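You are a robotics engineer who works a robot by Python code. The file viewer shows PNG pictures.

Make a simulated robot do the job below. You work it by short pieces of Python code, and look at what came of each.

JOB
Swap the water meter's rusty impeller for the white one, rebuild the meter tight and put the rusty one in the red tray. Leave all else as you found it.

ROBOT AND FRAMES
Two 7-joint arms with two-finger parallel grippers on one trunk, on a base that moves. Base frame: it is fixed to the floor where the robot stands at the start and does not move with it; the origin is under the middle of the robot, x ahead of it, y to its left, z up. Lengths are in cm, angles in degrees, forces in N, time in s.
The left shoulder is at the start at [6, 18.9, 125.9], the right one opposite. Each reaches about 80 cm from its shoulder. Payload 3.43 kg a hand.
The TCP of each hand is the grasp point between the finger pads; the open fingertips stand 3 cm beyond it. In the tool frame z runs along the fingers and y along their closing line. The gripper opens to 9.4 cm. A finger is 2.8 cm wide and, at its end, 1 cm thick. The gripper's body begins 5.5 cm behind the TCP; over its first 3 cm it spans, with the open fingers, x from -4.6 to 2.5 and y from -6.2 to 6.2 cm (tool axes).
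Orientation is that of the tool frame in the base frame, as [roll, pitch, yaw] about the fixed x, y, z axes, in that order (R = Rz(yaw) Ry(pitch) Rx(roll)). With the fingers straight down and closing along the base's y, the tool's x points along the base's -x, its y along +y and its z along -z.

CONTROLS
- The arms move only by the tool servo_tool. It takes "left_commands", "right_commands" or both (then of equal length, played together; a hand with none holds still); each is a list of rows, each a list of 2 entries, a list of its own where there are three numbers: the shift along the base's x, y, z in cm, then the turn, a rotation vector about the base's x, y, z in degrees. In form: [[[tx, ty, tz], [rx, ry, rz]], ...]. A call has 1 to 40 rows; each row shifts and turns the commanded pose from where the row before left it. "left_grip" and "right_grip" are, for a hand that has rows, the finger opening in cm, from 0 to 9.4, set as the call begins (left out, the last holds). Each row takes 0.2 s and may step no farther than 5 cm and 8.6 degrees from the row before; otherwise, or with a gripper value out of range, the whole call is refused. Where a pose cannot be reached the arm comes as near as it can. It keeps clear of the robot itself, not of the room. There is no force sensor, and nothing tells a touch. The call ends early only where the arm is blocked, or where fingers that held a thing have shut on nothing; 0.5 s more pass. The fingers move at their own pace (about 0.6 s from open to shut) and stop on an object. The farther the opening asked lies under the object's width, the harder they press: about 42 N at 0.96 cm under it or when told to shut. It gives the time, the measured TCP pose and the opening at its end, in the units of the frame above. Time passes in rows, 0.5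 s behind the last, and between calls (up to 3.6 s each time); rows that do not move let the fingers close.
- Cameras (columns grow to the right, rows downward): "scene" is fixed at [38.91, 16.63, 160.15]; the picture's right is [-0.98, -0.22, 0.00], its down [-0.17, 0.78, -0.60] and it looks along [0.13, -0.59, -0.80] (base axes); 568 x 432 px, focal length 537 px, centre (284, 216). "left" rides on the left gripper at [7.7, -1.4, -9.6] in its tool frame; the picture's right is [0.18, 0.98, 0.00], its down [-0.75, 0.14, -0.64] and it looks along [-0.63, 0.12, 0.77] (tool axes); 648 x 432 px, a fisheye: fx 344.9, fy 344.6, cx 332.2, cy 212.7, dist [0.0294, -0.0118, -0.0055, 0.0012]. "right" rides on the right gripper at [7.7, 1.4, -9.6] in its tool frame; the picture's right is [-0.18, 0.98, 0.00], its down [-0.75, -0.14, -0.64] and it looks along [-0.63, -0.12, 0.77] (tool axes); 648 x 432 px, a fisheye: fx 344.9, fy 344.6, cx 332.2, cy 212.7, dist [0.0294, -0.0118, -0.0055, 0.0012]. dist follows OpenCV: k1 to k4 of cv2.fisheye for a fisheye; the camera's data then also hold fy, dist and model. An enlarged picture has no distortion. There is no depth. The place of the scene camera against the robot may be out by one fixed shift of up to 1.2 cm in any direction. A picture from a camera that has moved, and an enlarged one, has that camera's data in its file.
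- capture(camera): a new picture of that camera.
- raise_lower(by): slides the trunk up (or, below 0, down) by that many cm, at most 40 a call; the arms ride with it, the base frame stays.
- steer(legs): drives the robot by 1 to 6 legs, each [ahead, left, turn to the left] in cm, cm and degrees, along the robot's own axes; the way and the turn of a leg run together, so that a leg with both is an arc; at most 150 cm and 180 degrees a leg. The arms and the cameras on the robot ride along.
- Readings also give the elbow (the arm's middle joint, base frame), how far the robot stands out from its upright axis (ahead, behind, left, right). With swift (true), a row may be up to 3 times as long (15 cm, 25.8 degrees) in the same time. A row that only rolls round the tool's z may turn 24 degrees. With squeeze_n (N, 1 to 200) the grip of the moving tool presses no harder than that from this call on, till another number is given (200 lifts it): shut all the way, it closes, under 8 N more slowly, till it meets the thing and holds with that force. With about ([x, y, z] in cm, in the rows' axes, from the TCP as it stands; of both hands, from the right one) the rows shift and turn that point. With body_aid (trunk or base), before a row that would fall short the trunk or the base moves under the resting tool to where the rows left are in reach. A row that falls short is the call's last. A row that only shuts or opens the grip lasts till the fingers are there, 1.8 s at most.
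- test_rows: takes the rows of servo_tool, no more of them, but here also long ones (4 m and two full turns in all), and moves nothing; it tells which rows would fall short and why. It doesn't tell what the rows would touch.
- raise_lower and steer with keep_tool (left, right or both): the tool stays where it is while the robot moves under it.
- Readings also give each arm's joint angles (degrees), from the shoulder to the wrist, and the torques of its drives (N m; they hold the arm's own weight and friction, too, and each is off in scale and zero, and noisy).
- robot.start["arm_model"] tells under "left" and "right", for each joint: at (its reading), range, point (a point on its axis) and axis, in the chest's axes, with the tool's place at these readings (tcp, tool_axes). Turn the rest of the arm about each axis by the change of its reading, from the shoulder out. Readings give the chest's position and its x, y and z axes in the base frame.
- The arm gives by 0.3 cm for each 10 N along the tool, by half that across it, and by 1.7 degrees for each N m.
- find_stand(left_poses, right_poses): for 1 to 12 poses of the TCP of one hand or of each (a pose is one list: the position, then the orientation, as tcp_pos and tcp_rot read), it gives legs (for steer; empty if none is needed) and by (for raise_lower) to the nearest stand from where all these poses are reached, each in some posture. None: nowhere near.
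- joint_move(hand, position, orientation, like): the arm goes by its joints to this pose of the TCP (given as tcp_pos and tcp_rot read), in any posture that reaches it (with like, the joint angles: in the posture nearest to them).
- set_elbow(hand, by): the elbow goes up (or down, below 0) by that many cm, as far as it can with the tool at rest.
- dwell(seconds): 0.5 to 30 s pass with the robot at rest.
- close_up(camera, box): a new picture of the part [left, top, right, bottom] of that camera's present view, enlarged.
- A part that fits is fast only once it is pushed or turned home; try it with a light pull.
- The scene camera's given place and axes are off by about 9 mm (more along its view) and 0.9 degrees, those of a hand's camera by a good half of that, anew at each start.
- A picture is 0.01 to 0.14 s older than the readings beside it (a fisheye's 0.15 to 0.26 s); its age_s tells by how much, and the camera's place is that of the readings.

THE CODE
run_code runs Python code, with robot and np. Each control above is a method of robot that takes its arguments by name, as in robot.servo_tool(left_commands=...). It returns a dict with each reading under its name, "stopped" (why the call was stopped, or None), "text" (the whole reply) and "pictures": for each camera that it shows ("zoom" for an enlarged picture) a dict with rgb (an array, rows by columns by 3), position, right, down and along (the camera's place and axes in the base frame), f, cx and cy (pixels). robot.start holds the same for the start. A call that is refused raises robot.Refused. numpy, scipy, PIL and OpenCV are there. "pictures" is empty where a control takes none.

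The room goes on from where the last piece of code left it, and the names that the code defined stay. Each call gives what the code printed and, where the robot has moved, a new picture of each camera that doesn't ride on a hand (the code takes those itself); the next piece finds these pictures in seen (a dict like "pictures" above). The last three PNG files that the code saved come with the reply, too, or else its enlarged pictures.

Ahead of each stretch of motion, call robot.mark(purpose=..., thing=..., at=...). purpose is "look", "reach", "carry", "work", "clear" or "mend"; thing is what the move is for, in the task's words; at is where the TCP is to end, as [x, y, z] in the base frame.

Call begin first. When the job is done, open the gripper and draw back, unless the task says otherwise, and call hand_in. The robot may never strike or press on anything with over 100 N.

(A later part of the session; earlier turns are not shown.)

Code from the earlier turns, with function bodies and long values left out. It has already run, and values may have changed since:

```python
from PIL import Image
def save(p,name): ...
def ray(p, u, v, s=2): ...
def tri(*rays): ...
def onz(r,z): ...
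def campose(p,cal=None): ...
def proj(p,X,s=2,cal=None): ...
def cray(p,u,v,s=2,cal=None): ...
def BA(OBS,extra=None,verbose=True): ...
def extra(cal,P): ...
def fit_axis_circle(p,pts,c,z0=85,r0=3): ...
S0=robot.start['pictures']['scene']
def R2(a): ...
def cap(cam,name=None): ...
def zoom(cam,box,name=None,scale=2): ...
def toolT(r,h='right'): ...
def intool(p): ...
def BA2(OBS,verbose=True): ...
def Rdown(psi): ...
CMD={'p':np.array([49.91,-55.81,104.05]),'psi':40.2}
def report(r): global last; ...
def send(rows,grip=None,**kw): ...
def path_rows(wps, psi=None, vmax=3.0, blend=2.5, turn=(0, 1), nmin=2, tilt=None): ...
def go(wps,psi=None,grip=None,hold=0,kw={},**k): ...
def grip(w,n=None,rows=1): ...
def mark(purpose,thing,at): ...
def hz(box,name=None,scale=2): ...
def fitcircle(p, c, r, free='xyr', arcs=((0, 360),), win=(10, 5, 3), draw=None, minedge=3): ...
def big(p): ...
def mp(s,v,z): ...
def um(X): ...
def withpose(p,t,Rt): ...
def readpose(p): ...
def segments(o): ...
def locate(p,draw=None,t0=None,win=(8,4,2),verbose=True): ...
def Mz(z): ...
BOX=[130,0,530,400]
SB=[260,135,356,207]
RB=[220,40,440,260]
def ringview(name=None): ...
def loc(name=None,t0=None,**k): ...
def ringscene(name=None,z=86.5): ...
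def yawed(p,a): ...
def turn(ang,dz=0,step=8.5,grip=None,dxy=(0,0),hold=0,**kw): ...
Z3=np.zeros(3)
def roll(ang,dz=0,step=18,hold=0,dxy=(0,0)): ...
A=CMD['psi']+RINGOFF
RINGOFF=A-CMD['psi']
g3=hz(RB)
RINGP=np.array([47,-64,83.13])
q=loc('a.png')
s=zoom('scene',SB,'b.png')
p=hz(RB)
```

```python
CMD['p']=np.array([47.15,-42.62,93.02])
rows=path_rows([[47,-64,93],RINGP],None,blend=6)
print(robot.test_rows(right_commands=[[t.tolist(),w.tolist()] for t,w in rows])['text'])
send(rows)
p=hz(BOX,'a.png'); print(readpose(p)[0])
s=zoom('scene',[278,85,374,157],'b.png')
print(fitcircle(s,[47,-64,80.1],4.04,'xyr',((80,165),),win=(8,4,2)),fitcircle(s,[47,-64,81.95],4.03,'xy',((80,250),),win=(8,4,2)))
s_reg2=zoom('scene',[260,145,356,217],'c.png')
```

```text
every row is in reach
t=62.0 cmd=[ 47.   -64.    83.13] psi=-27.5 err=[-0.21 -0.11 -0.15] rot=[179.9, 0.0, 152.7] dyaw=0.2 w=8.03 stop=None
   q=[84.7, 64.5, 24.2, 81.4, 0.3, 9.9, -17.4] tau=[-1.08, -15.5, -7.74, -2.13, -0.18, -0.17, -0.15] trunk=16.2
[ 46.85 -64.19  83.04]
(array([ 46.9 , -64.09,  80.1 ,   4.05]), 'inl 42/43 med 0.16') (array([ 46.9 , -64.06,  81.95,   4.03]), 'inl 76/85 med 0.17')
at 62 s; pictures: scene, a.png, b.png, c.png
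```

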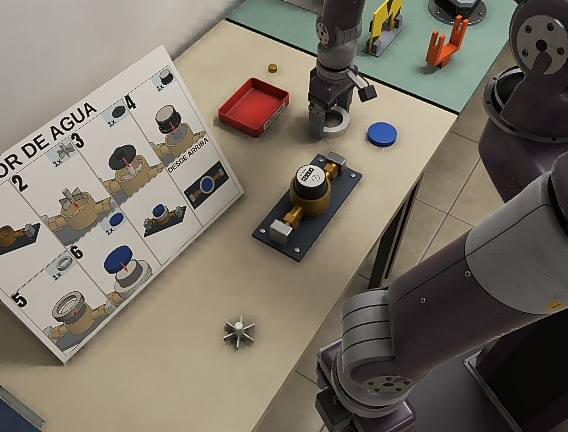

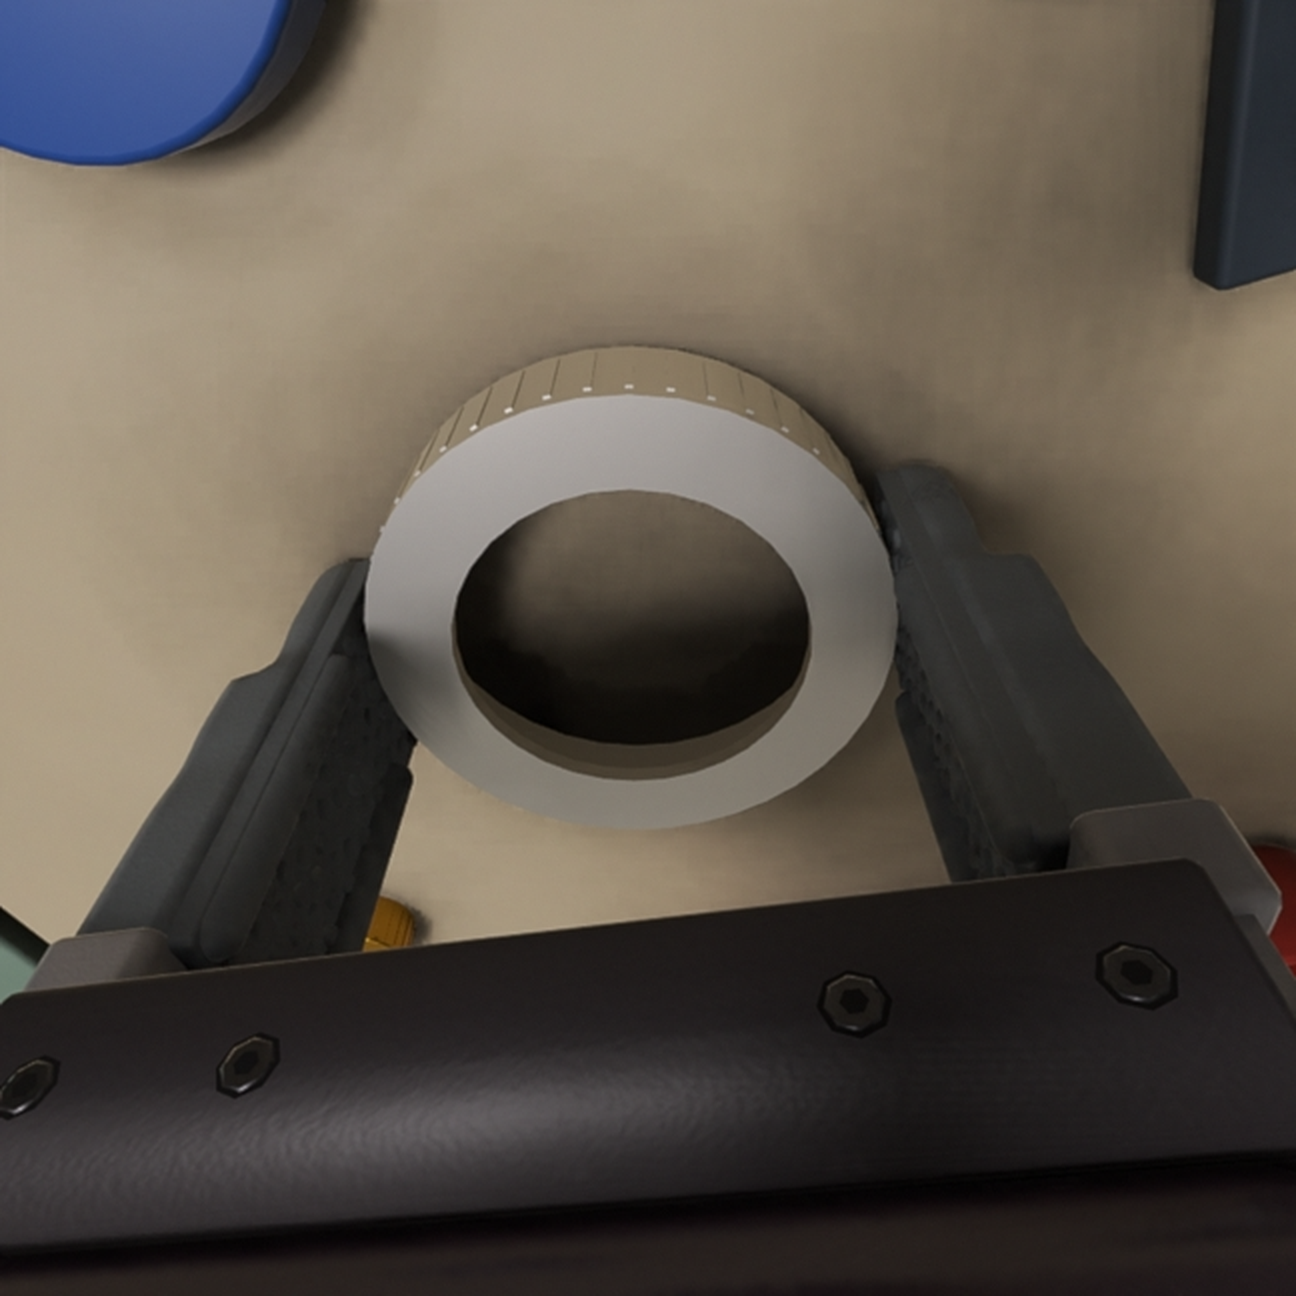

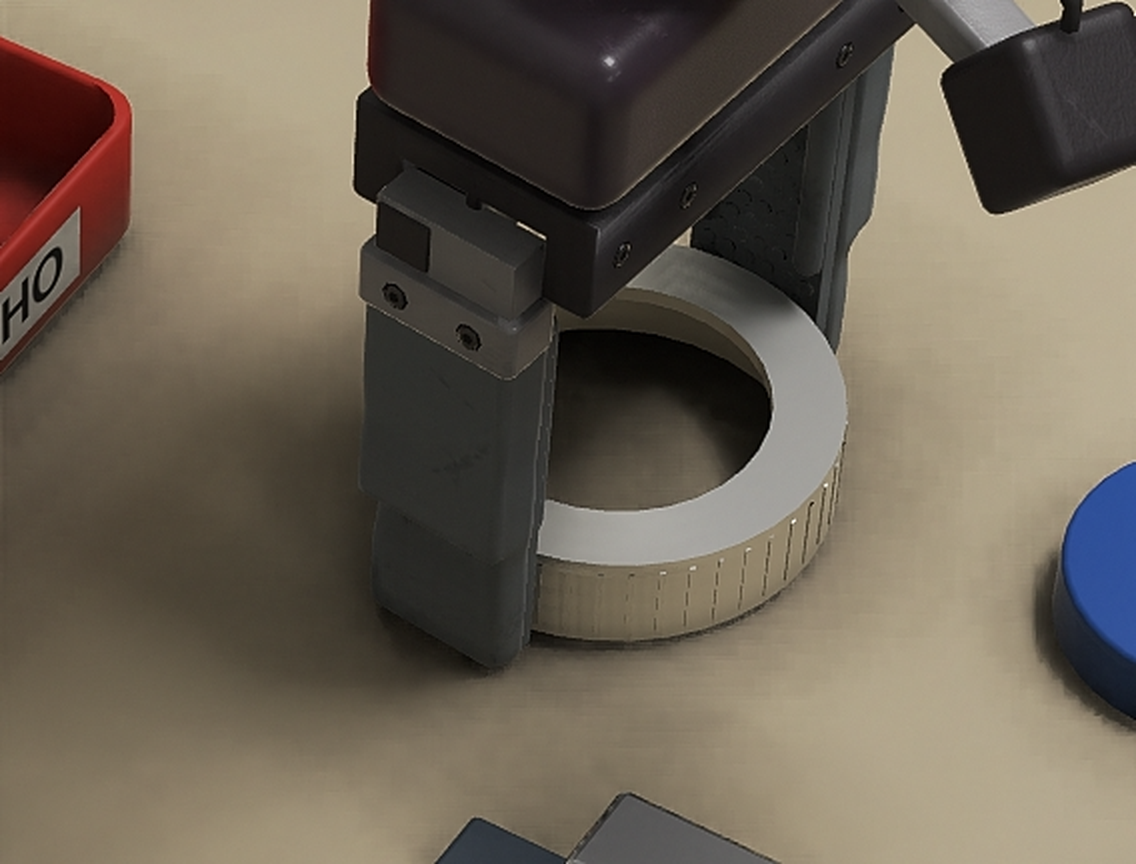

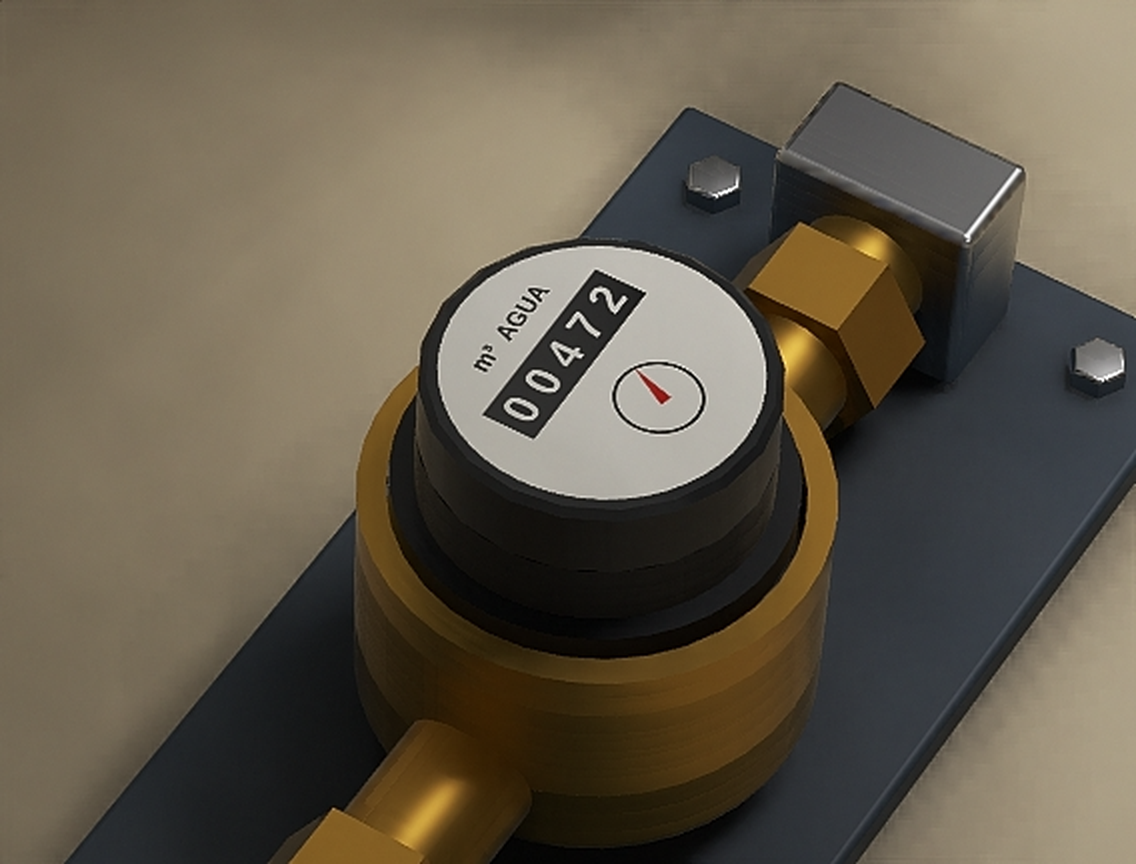

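```python
print('rim outer',fitcircle(s_reg2,Mz(85.75),3.58,'zr',((-30,210),),win=(6,3,2)))
print('rim inner',fitcircle(s_reg2,Mz(85.75),3.1,'zr',((-10,190),),win=(5,3,2)))
print('dial',fitcircle(s_reg2,Mz(88.57),2.39,'xy',win=(6,3,2)))
print('body bottom',fitcircle(s_reg2,Mz(81.6),3.58,'z',((90,160),),win=(5,3,2)))
mark('clear',"water meter's ring",[47,-64,88])
grip(9.4)
mark('reach',"water meter's register",Mz(89.9))
go([[47,-64,93.5],Mz(95.5),Mz(92.5)],0,blend=4,turn=(.15,.9),hold=1)
q=loc('a.png'); print(fitcircle(q,Mz(88.57),2.39,'xyz',win=(6,3,2)))
s_ringp=zoom('scene',[278,85,374,157],'b.png')
print(fitcircle(s_ringp,[46.9,-64.06,81.92],4.03,'xy',win=(8,4,2)))
```

```text
rim outer (array([ 47.05, -42.69,  85.85,   3.58]), 'inl 109/120 med 0.20')
rim inner (array([ 47.05, -42.69,  85.87,   3.14]), 'inl 92/100 med 0.19')
dial (array([ 47.09, -42.76,  88.57,   2.39]), 'inl 180/180 med 0.01')
body bottom (array([ 47.05, -42.69,  81.7 ,   3.58]), 'inl 34/35 med 0.19')
t=62.7 cmd=[ 47.   -64.    83.13] psi=-27.5 err=[-0.22 -0.08 -0.17] rot=[179.9, -0.1, 152.8] dyaw=0.3 w=9.4 stop=None
   q=[84.6, 64.6, 24.1, 81.3, -0.1, 10.0, -17.0] tau=[-0.46, -14.38, -7.8, -2.2, 0.0, -0.31, -0.14] trunk=16.2
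t=65.8 cmd=[ 47.05 -42.69  92.5 ] psi=0.0 err=[-0.02 -0.14  0.  ] rot=[-179.9, 0.0, 179.9] dyaw=-0.1 w=9.4 stop=None
   q=[51.5, 37.3, 34.7, 110.4, 1.5, -2.5, -12.7] tau=[-0.75, -11.57, -5.83, -0.48, -0.07, -0.32, -0.18] trunk=16.2
tcp [ 46.92 -42.77  92.56] tip-M [-0.12 -0.08] vs read [-0.07 -0.07 -0.01  0.02  0.   -0.05] rpy [-179.9     0.14  179.81] inl 161/224 med 0.18
(array([ 47.07, -42.74,  88.58,   2.39]), 'inl 180/180 med 0.01')
(array([ 46.85, -63.98,  81.92,   4.03]), 'inl 50/180 med 0.16')
at 66 s; pictures: scene, a.png, b.png
```

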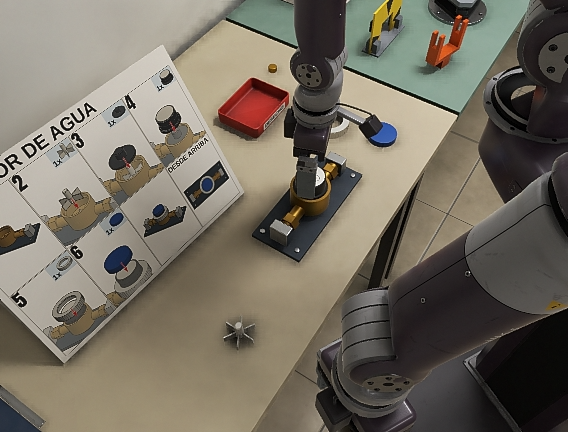

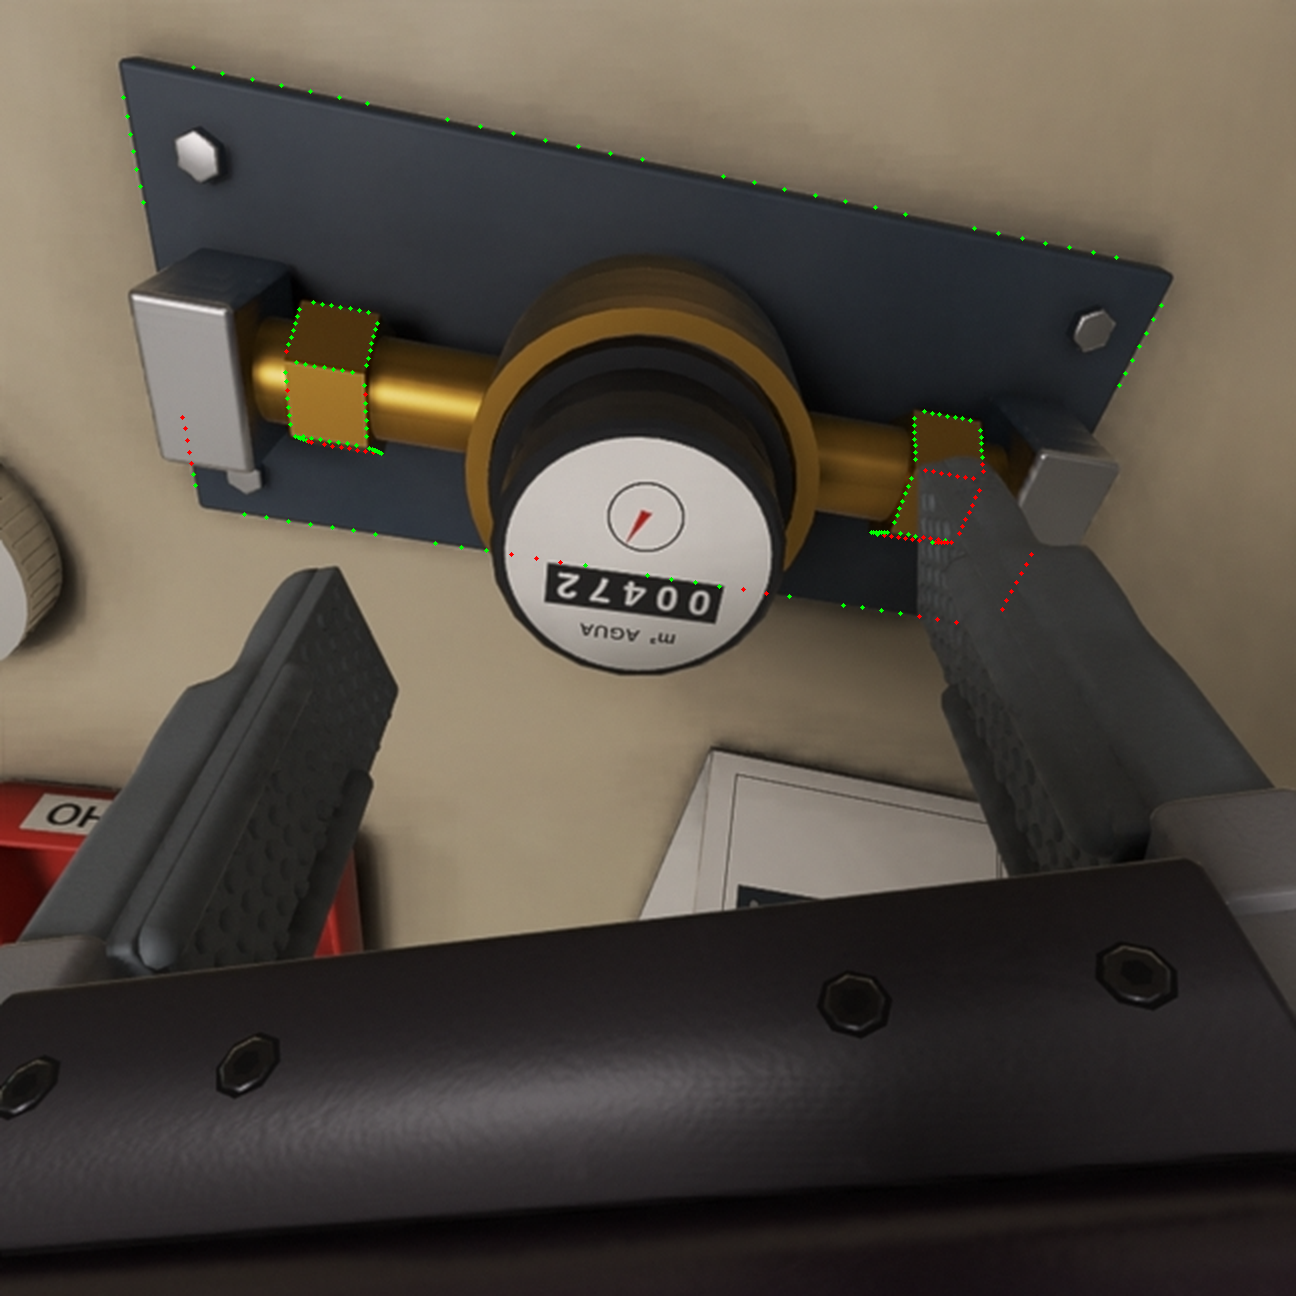

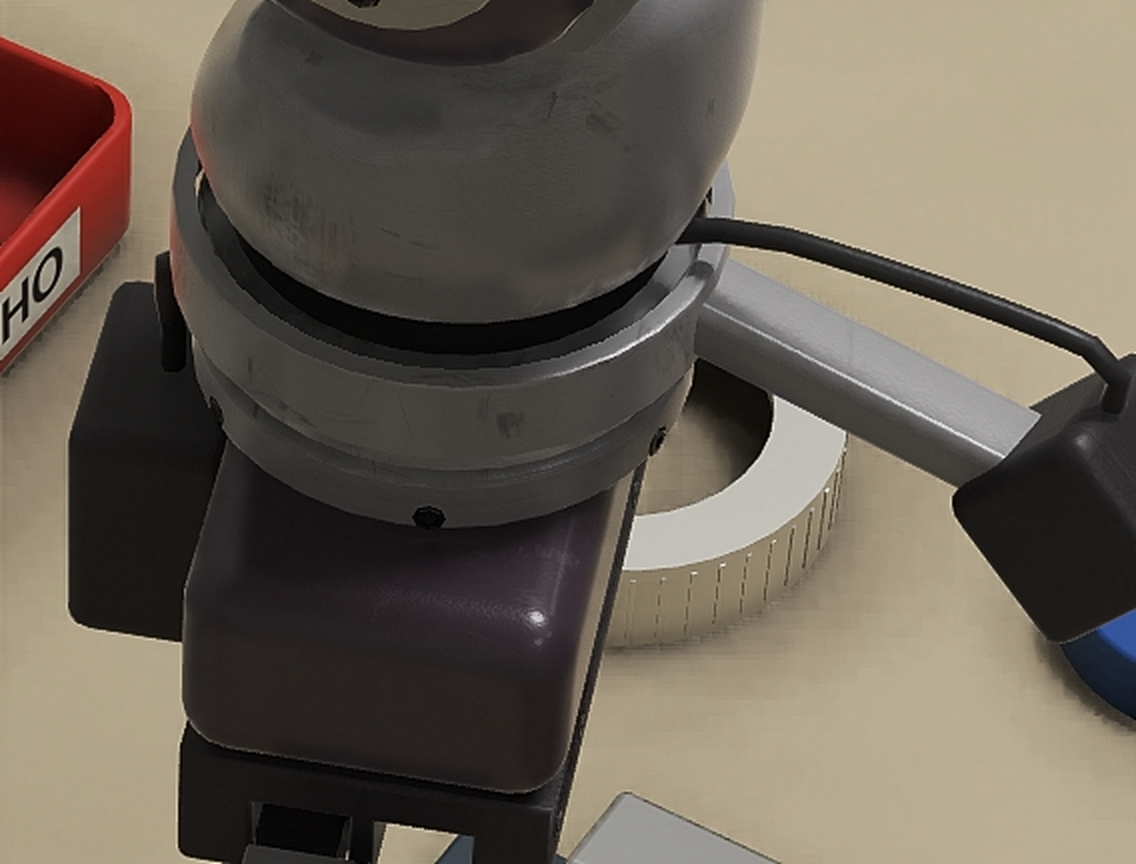

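```python
CMD['p']=q['tcp'].copy()
go([[47.07,-42.72,89.95]],grip=6.8,vmax=1.3)
grip(0,25)
g_reg=loc(); print(fitcircle(g_reg,Mz(88.57),2.39,'xyz',win=(6,3,2)),fitcircle(intool(g_reg),[0,0,1.4],2.39,'xyz',win=(6,3,2)))
REGP=np.array([49.5,-24.8,84.6])
mark('carry',"water meter's register",REGP)
go([CMD['p']+[0,0,4.2]],vmax=1.2,hold=1)
u_reg=loc('a.png'); print(fitcircle(intool(u_reg),[0,0,1.4],2.39,'xyz',win=(6,3,2)))
s=zoom('scene',[260,140,356,212],'b.png'); su_reg=s
```

```text
t=66.8 cmd=[ 47.07 -42.72  89.95] psi=0.0 err=[ 0.11  0.06 -0.02] rot=[-179.9, -0.1, 179.8] dyaw=-0.2 w=6.79 stop=None
   q=[51.1, 42.0, 35.8, 106.6, 1.1, -4.4, -11.9] tau=[-0.93, -12.06, -6.2, -0.33, -0.09, -0.34, -0.16] trunk=15.8
t=67.8 cmd=[ 47.07 -42.72  89.95] psi=0.0 err=[ 0.1   0.02 -0.02] rot=[-180.0, -0.1, 179.9] dyaw=-0.1 w=5.24 stop=None
   q=[51.3, 42.0, 35.9, 106.5, -0.3, -4.4, -10.7] tau=[-1.33, -12.26, -5.85, -0.13, 0.05, -0.22, -0.11] trunk=15.8
tcp [ 47.11 -42.62  89.98] tip-M [0.07 0.08] vs read [-0.07 -0.06  0.02  0.04 -0.05 -0.12] rpy [179.88   0.12 179.89] inl 140/182 med 0.20
(array([ 47.05, -42.6 ,  88.57,   2.39]), 'inl 159/180 med 0.02') (array([0.19, 0.05, 1.14, 2.39]), 'inl 97/180 med 0.38')
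t=69.3 cmd=[ 47.07 -42.72  94.15] psi=0.0 err=[ 0.07  0.02 -0.13] rot=[-180.0, -0.1, 179.9] dyaw=-0.1 w=5.24 stop=None
   q=[51.4, 36.4, 31.6, 113.5, -0.4, -1.5, -10.7] tau=[-0.94, -11.02, -6.78, -0.77, 0.05, -0.17, -0.13] trunk=15.8
tcp [ 47.15 -42.69  93.86] tip-M [0.1 0. ] vs read [ 0.02 -0.01 -0.24  0.01 -0.03 -0.05] rpy [179.97   0.01 179.91] inl 183/224 med 0.13
(array([0.06, 0.01, 1.41, 2.39]), 'inl 159/180 med 0.03')
at 69 s; pictures: scene, a.png, b.png
```

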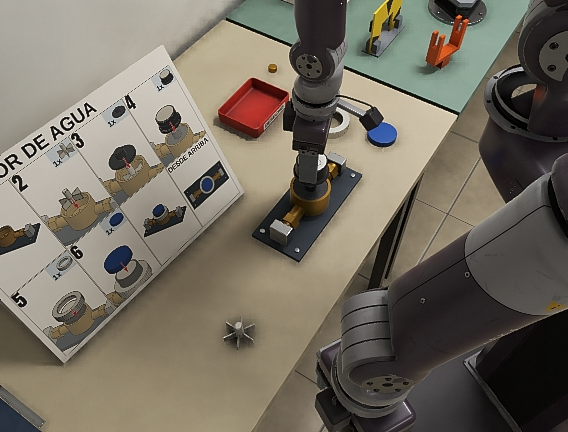

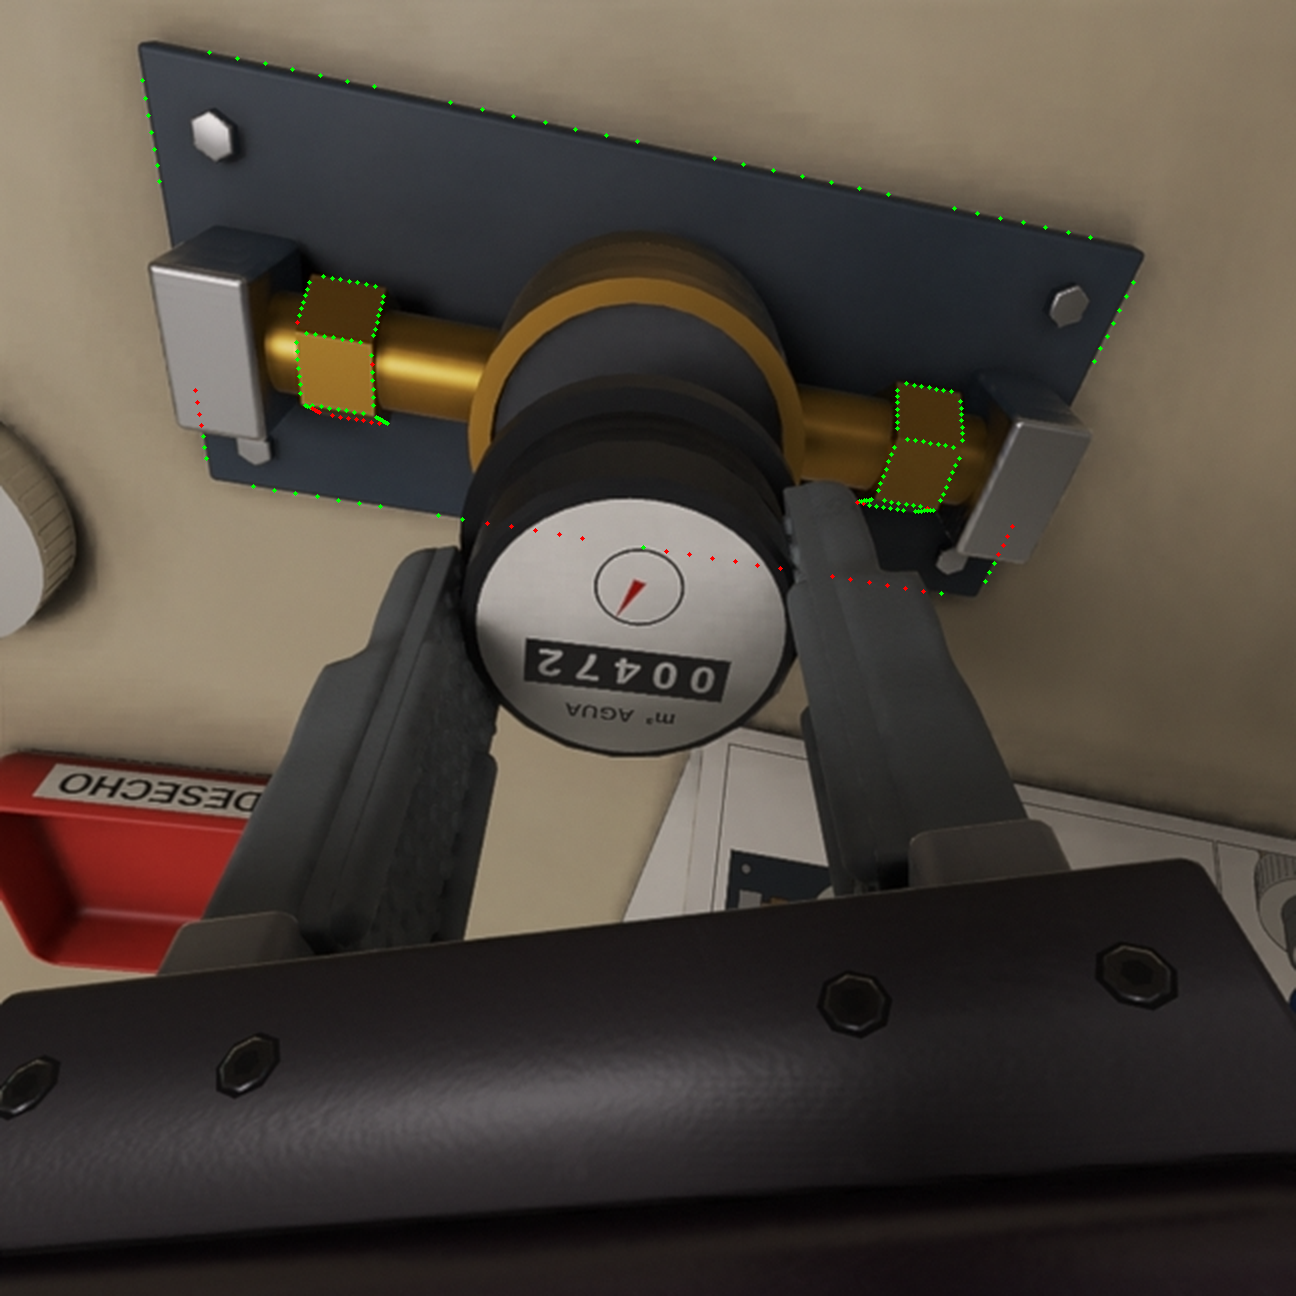

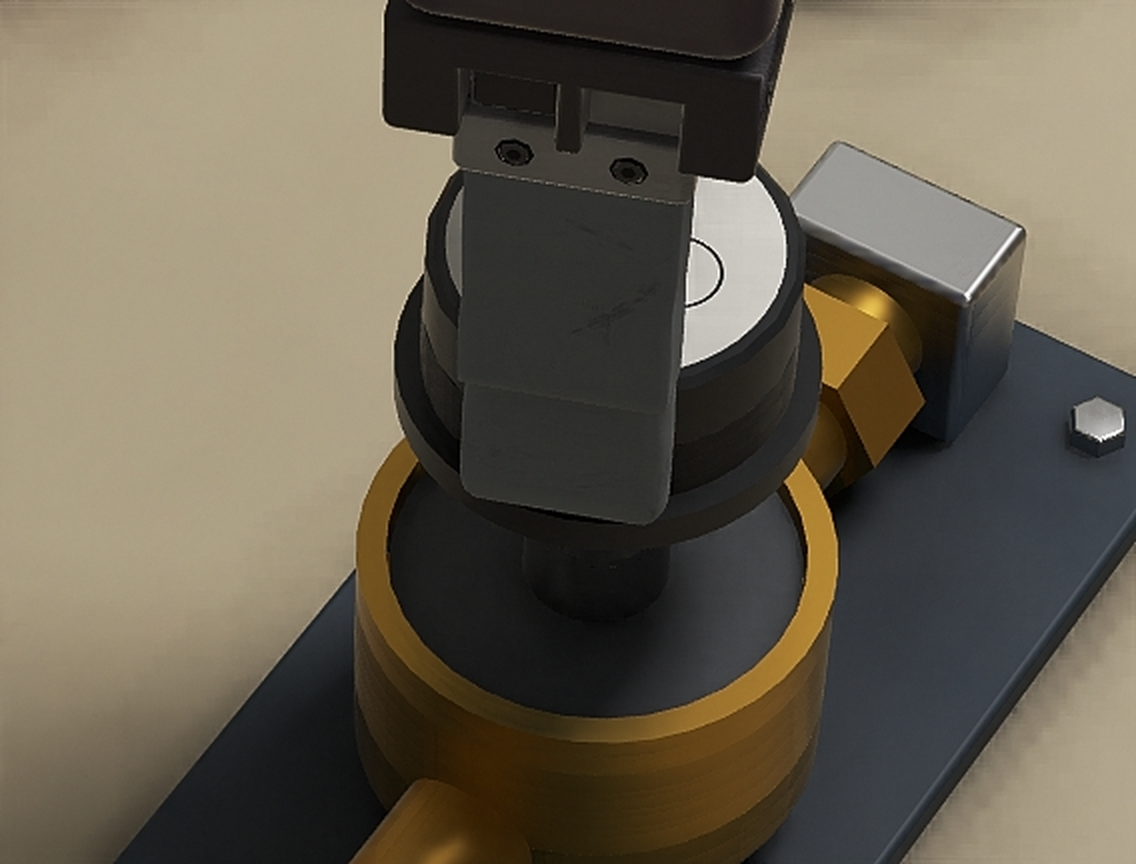

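```python
def bright(p,g=0.5): return (255*(big(p)/255.)**g).astype(np.uint8)
d=bright(su_reg)
c=u_reg['tcp']+u_reg['Rt']@[0.06,0.01,1.41]; print(c)
print('dial',fitcircle(su_reg,c,2.39,'xz',((140,220),(-15,15)),win=(5,3,2),draw=d))
print('fl top',fitcircle(su_reg,c-[0,0,2.4],3.05,'zr',((-10,15),(180,205)),win=(5,3,2),draw=d))
print('fl bot',fitcircle(su_reg,c-[0,0,3.05],3.05,'z',((25,165),),win=(5,3,2),draw=d,minedge=1.5))
print('knob base',fitcircle(su_reg,Mz(85.5),1.1,'zr',((20,170),),win=(5,3,2),draw=d,minedge=1))
Image.fromarray(d).save('a.png')
d=bright(u_reg); print(fitcircle(intool(u_reg),[.06,0,4.45],3.05,'z',((-50,60),),win=(5,3,2),draw=d,minedge=1.5)); Image.fromarray(d[200:800,350:950]).resize((1200,1200)).save('b.png')
```

```text
[ 47.09 -42.68  92.45]
dial (array([ 47.06, -42.68,  92.73,   2.39]), 'inl 55/55 med 0.03')
fl top (array([ 47.09, -42.68,  90.28,   3.04]), 'inl 13/26 med 0.26')
fl bot (array([ 47.09, -42.68,  89.68,   3.05]), 'inl 54/70 med 0.41')
knob base (array([ 47.05, -42.69,  85.53,   1.11]), 'inl 57/75 med 0.23')
(array([0.06, 0.  , 4.47, 3.05]), 'inl 51/55 med 0.20')
at 69 s; pictures: a.png, b.png
```

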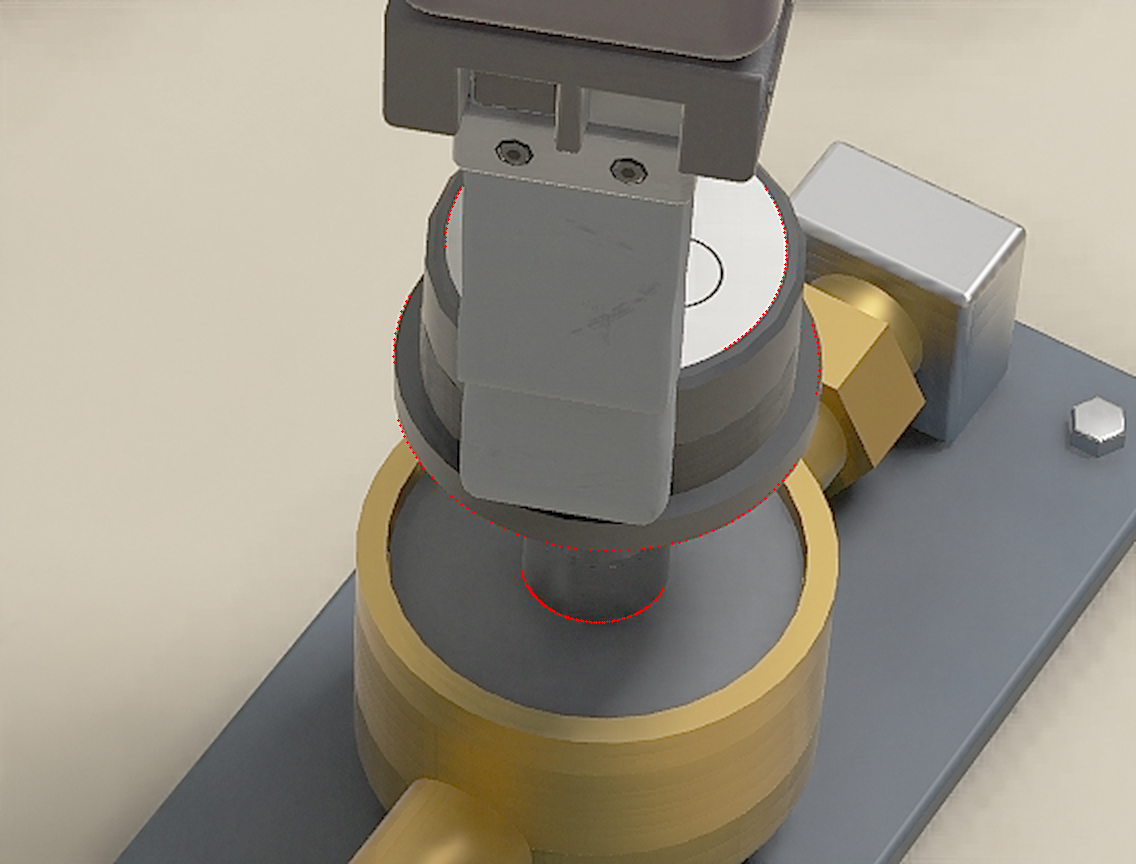

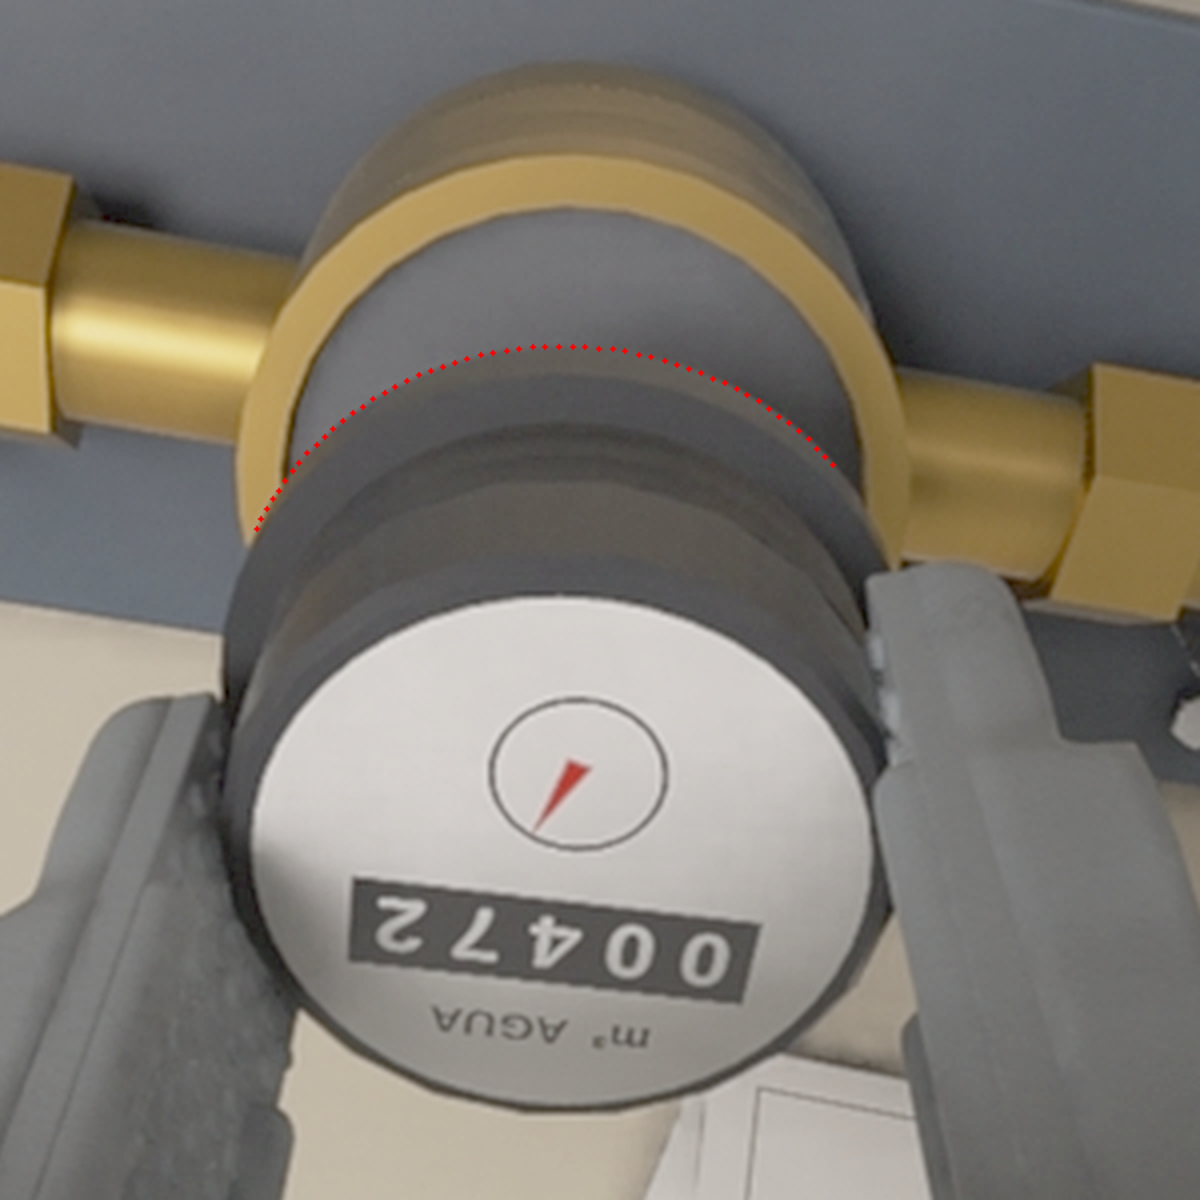

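```python
CMD['p']=np.array([47.13,-42.69,94.14])
REGP=np.array([48.8,-25.0,84.52])
rows=path_rows([[REGP[0],REGP[1],94],REGP],None,blend=5)
print(robot.test_rows(right_commands=[[t.tolist(),w.tolist()] for t,w in rows])['text'])
mark('carry',"water meter's register",REGP)
send(rows)
p=hz(BOX,'a.png'); print(readpose(p)[0])
def sz(X,name=None,w=96):
    u,v=proj(S0,np.array(X,float),1); return zoom('scene',[u-w/2,v-w*3/8,u+w/2,v+w*3/8],name)
s=sz([48.8,-25,82],'b.png')
print(fitcircle(s,[48.74,-25,80.05],3.05,'xy',((25,165),),win=(8,4,2)))
s_pl=zoom('scene',[260,145,356,217]); Image.fromarray(bright(s_pl,.6)).save('c.png')
```

```text
every row is in reach
t=72.0 cmd=[ 48.8  -25.    84.52] psi=0.0 err=[ 0.04  0.05 -0.12] rot=[-179.9, -0.1, 179.9] dyaw=-0.1 w=5.24 stop=None
   q=[17.6, 52.3, 37.2, 90.7, 8.1, -0.3, 14.6] tau=[-0.58, -13.0, -7.09, -1.13, -0.04, -0.26, -0.16] trunk=15.8
[ 48.8  -24.87  84.38]
(array([ 48.68, -24.98,  80.05,   3.05]), 'inl 42/70 med 0.27')
at 72 s; pictures: scene, a.png, b.png, c.png
```

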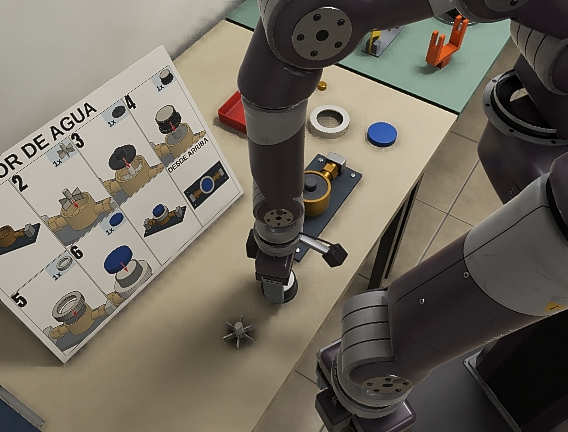

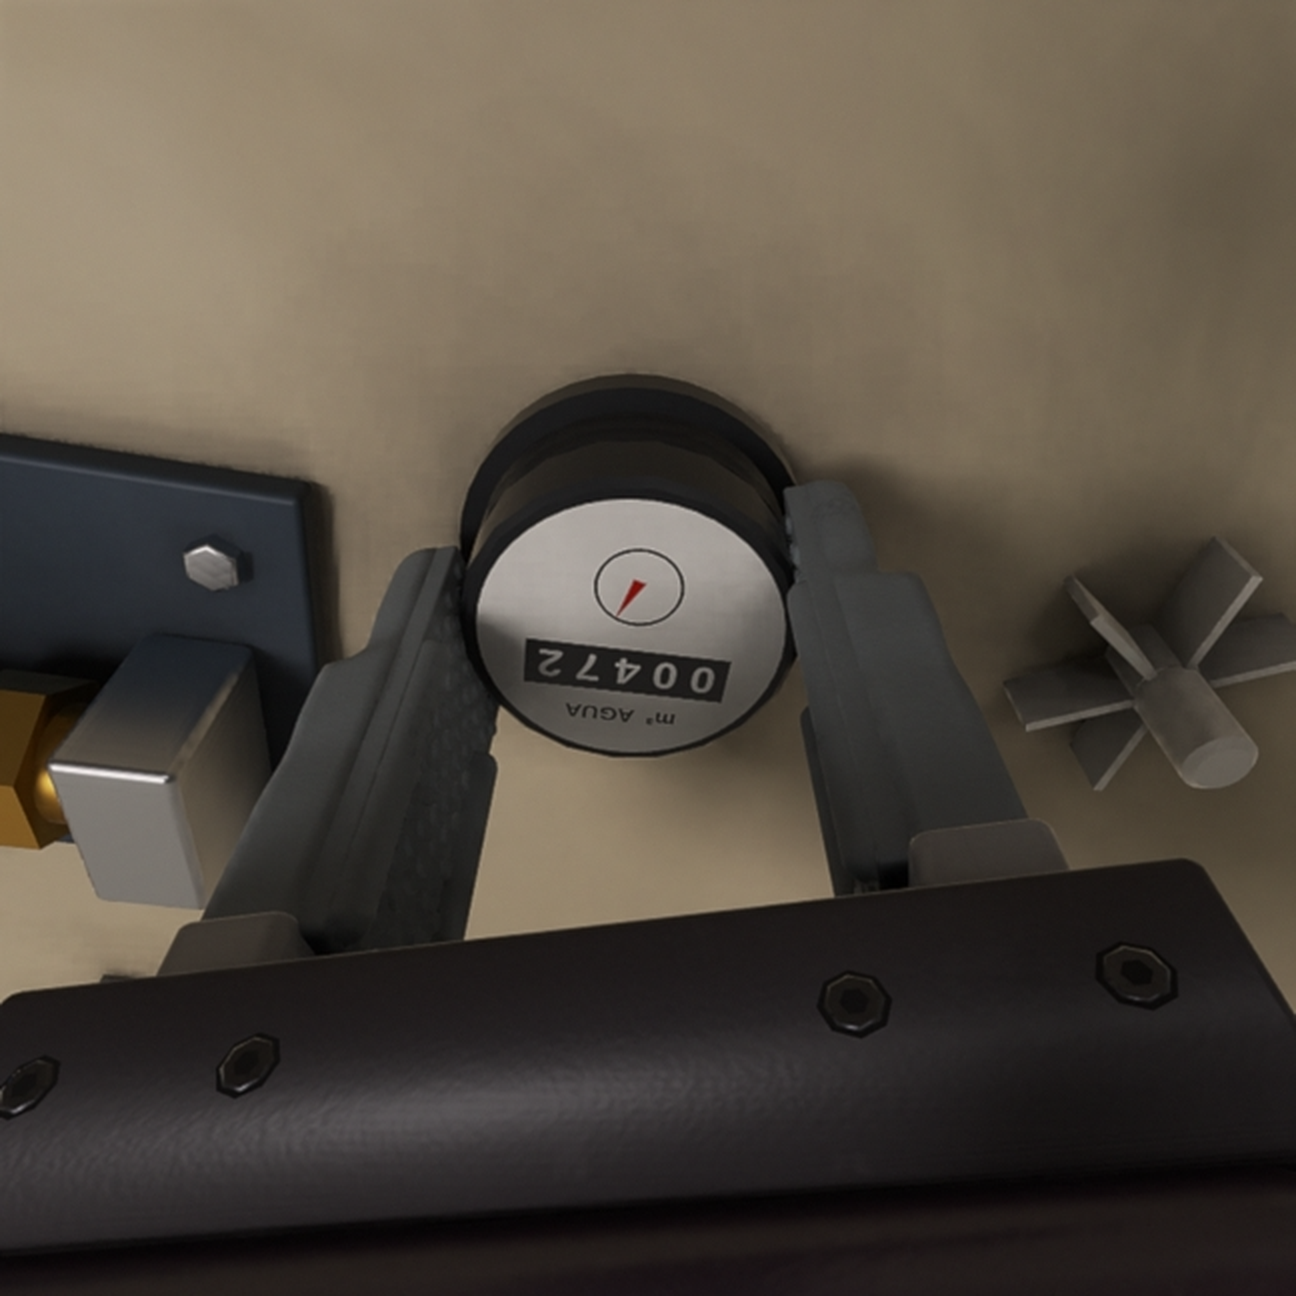

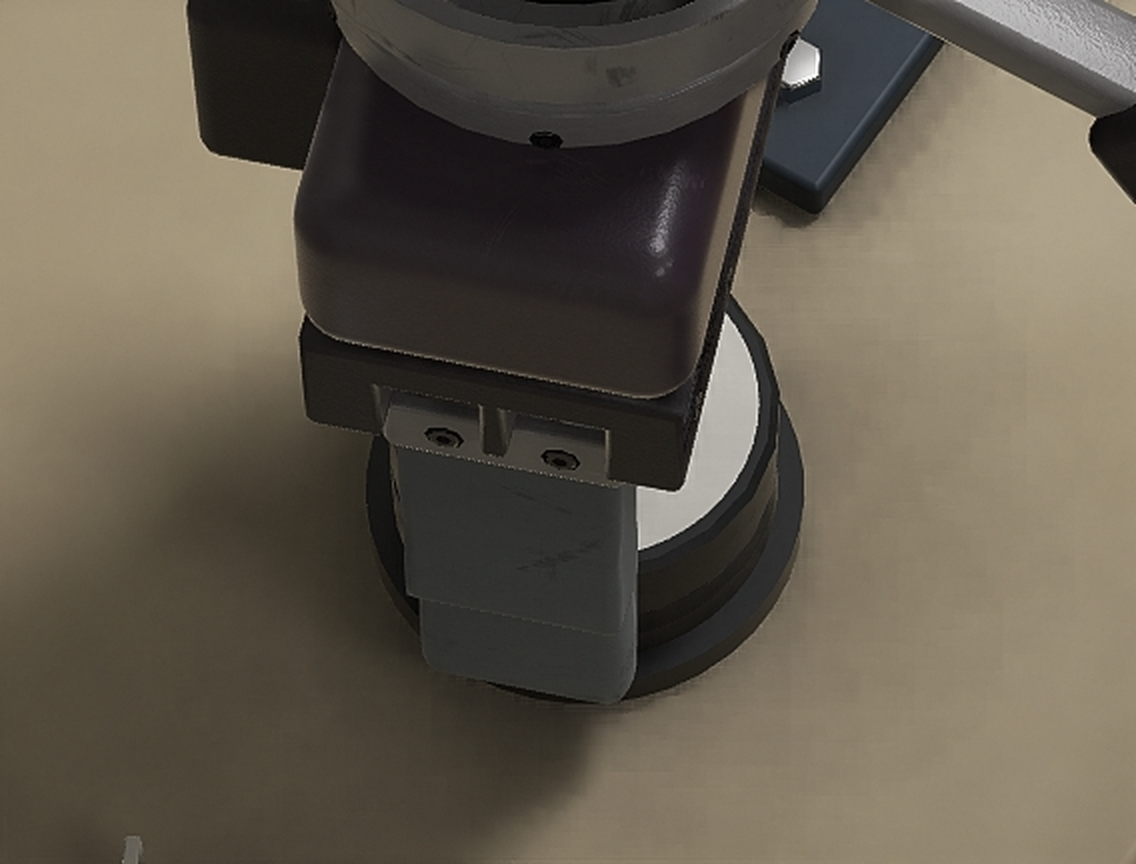

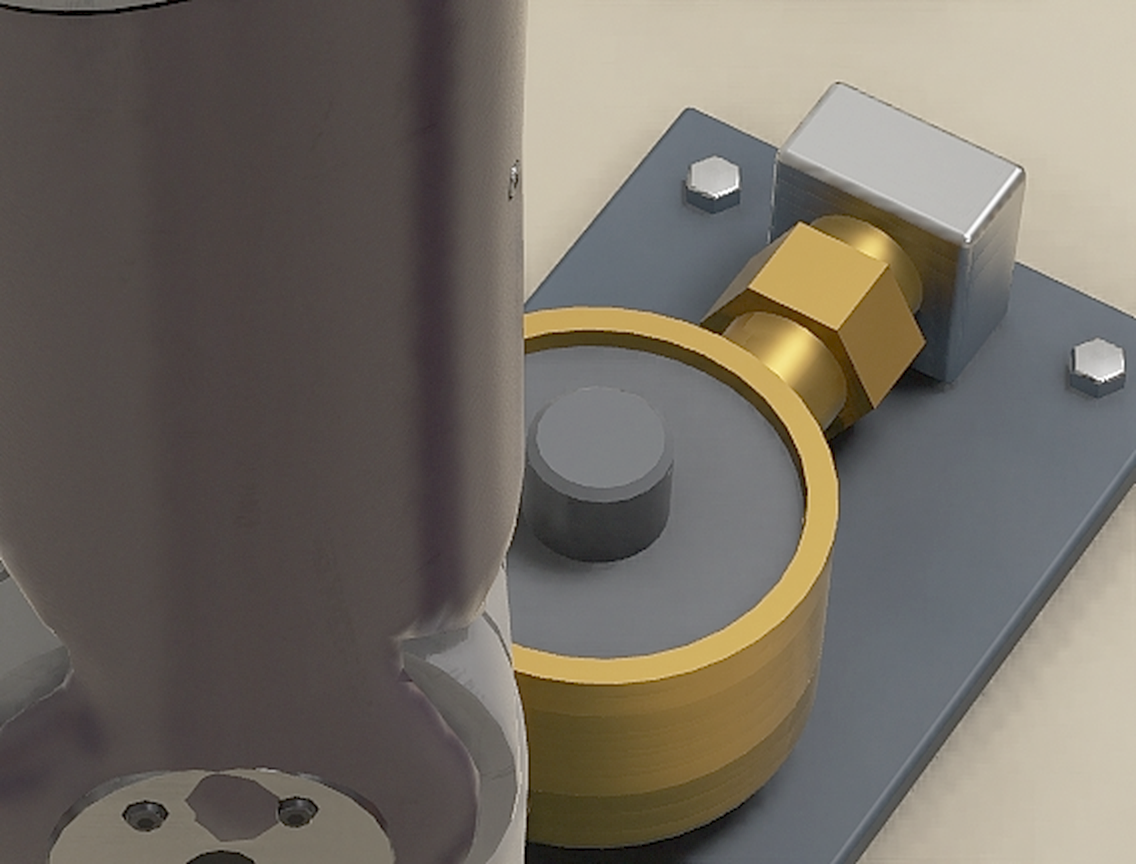

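```python
print('knob top',fitcircle(s_pl,Mz(87.1),0.95,'zr',win=(4,3,2),minedge=1.5))
mark('clear',"water meter's register",[48.8,-25,89])
grip(6.8)
r_reg=loc(); print('dial on table',fitcircle(r_reg,[48.72,-25,83.1],2.39,'xyz',win=(6,3,2)))
w_imp1=hz([440,200,540,300],'c.png')
def ease(rows):
    # soften the very end, so that the hand camera's picture is not stale
    t,w=rows[-1]; return rows[:-1]+[(t*.8,w*.8),(t*.17,w*.17),(t*.03,w*.03)]
mark('reach',"water meter's black plate",Mz(88.97))
send(ease(path_rows([[48.8,-25,92.5],Mz(94),Mz(91.2)],None,blend=3.5)))
q=loc('a.png'); print(fitcircle(q,Mz(87.1),0.95,'xyr',win=(4,3,2),minedge=1.5)); print(fitcircle(q,Mz(85.86),3.14,'xyz',win=(4,3,2)))
a_pl=q
```

```text
knob top (array([ 47.05, -42.69,  87.13,   0.95]), 'inl 146/180 med 0.22')
t=72.5 cmd=[ 48.8  -25.    84.52] psi=0.0 err=[ 0.09  0.02 -0.12] rot=[-179.9, -0.1, 179.9] dyaw=-0.1 w=6.83 stop=None
   q=[17.7, 52.6, 36.7, 90.9, 8.2, -0.2, 14.5] tau=[-1.33, -12.7, -6.41, -0.72, -0.01, -0.29, -0.2] trunk=16.1
tcp [ 48.81 -25.04  84.52] tip-M [ 1.76 17.66] vs read [-0.18 -0.12  0.03 -0.   -0.   -0.  ] rpy [-179.95    0.03  179.92] inl 26/182 med 0.08
dial on table (array([ 48.68, -25.04,  83.1 ,   2.39]), 'inl 180/180 med 0.00')
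t=75.3 cmd=[ 47.05 -42.69  91.2 ] psi=0.0 err=[ 0.    0.   -0.15] rot=[-180.0, -0.1, 179.9] dyaw=-0.1 w=6.83 stop=None
   q=[51.4, 41.0, 33.0, 110.1, 0.7, -4.1, -11.8] tau=[-1.13, -11.08, -6.2, -0.67, 0.08, -0.28, -0.17] trunk=16.1
tcp [ 47.05 -42.67  91.2 ] tip-M [0.   0.03] vs read [ 0.   -0.04  0.05  0.   -0.    0.03] rpy [-179.97   -0.03  179.86] inl 130/182 med 0.19
(array([ 47.07, -42.72,  87.1 ,   0.99]), 'inl 120/180 med 0.26')
(array([ 47.09, -42.7 ,  85.77,   3.14]), 'inl 180/180 med 0.01')
at 75 s; pictures: scene, c.png, a.png
```

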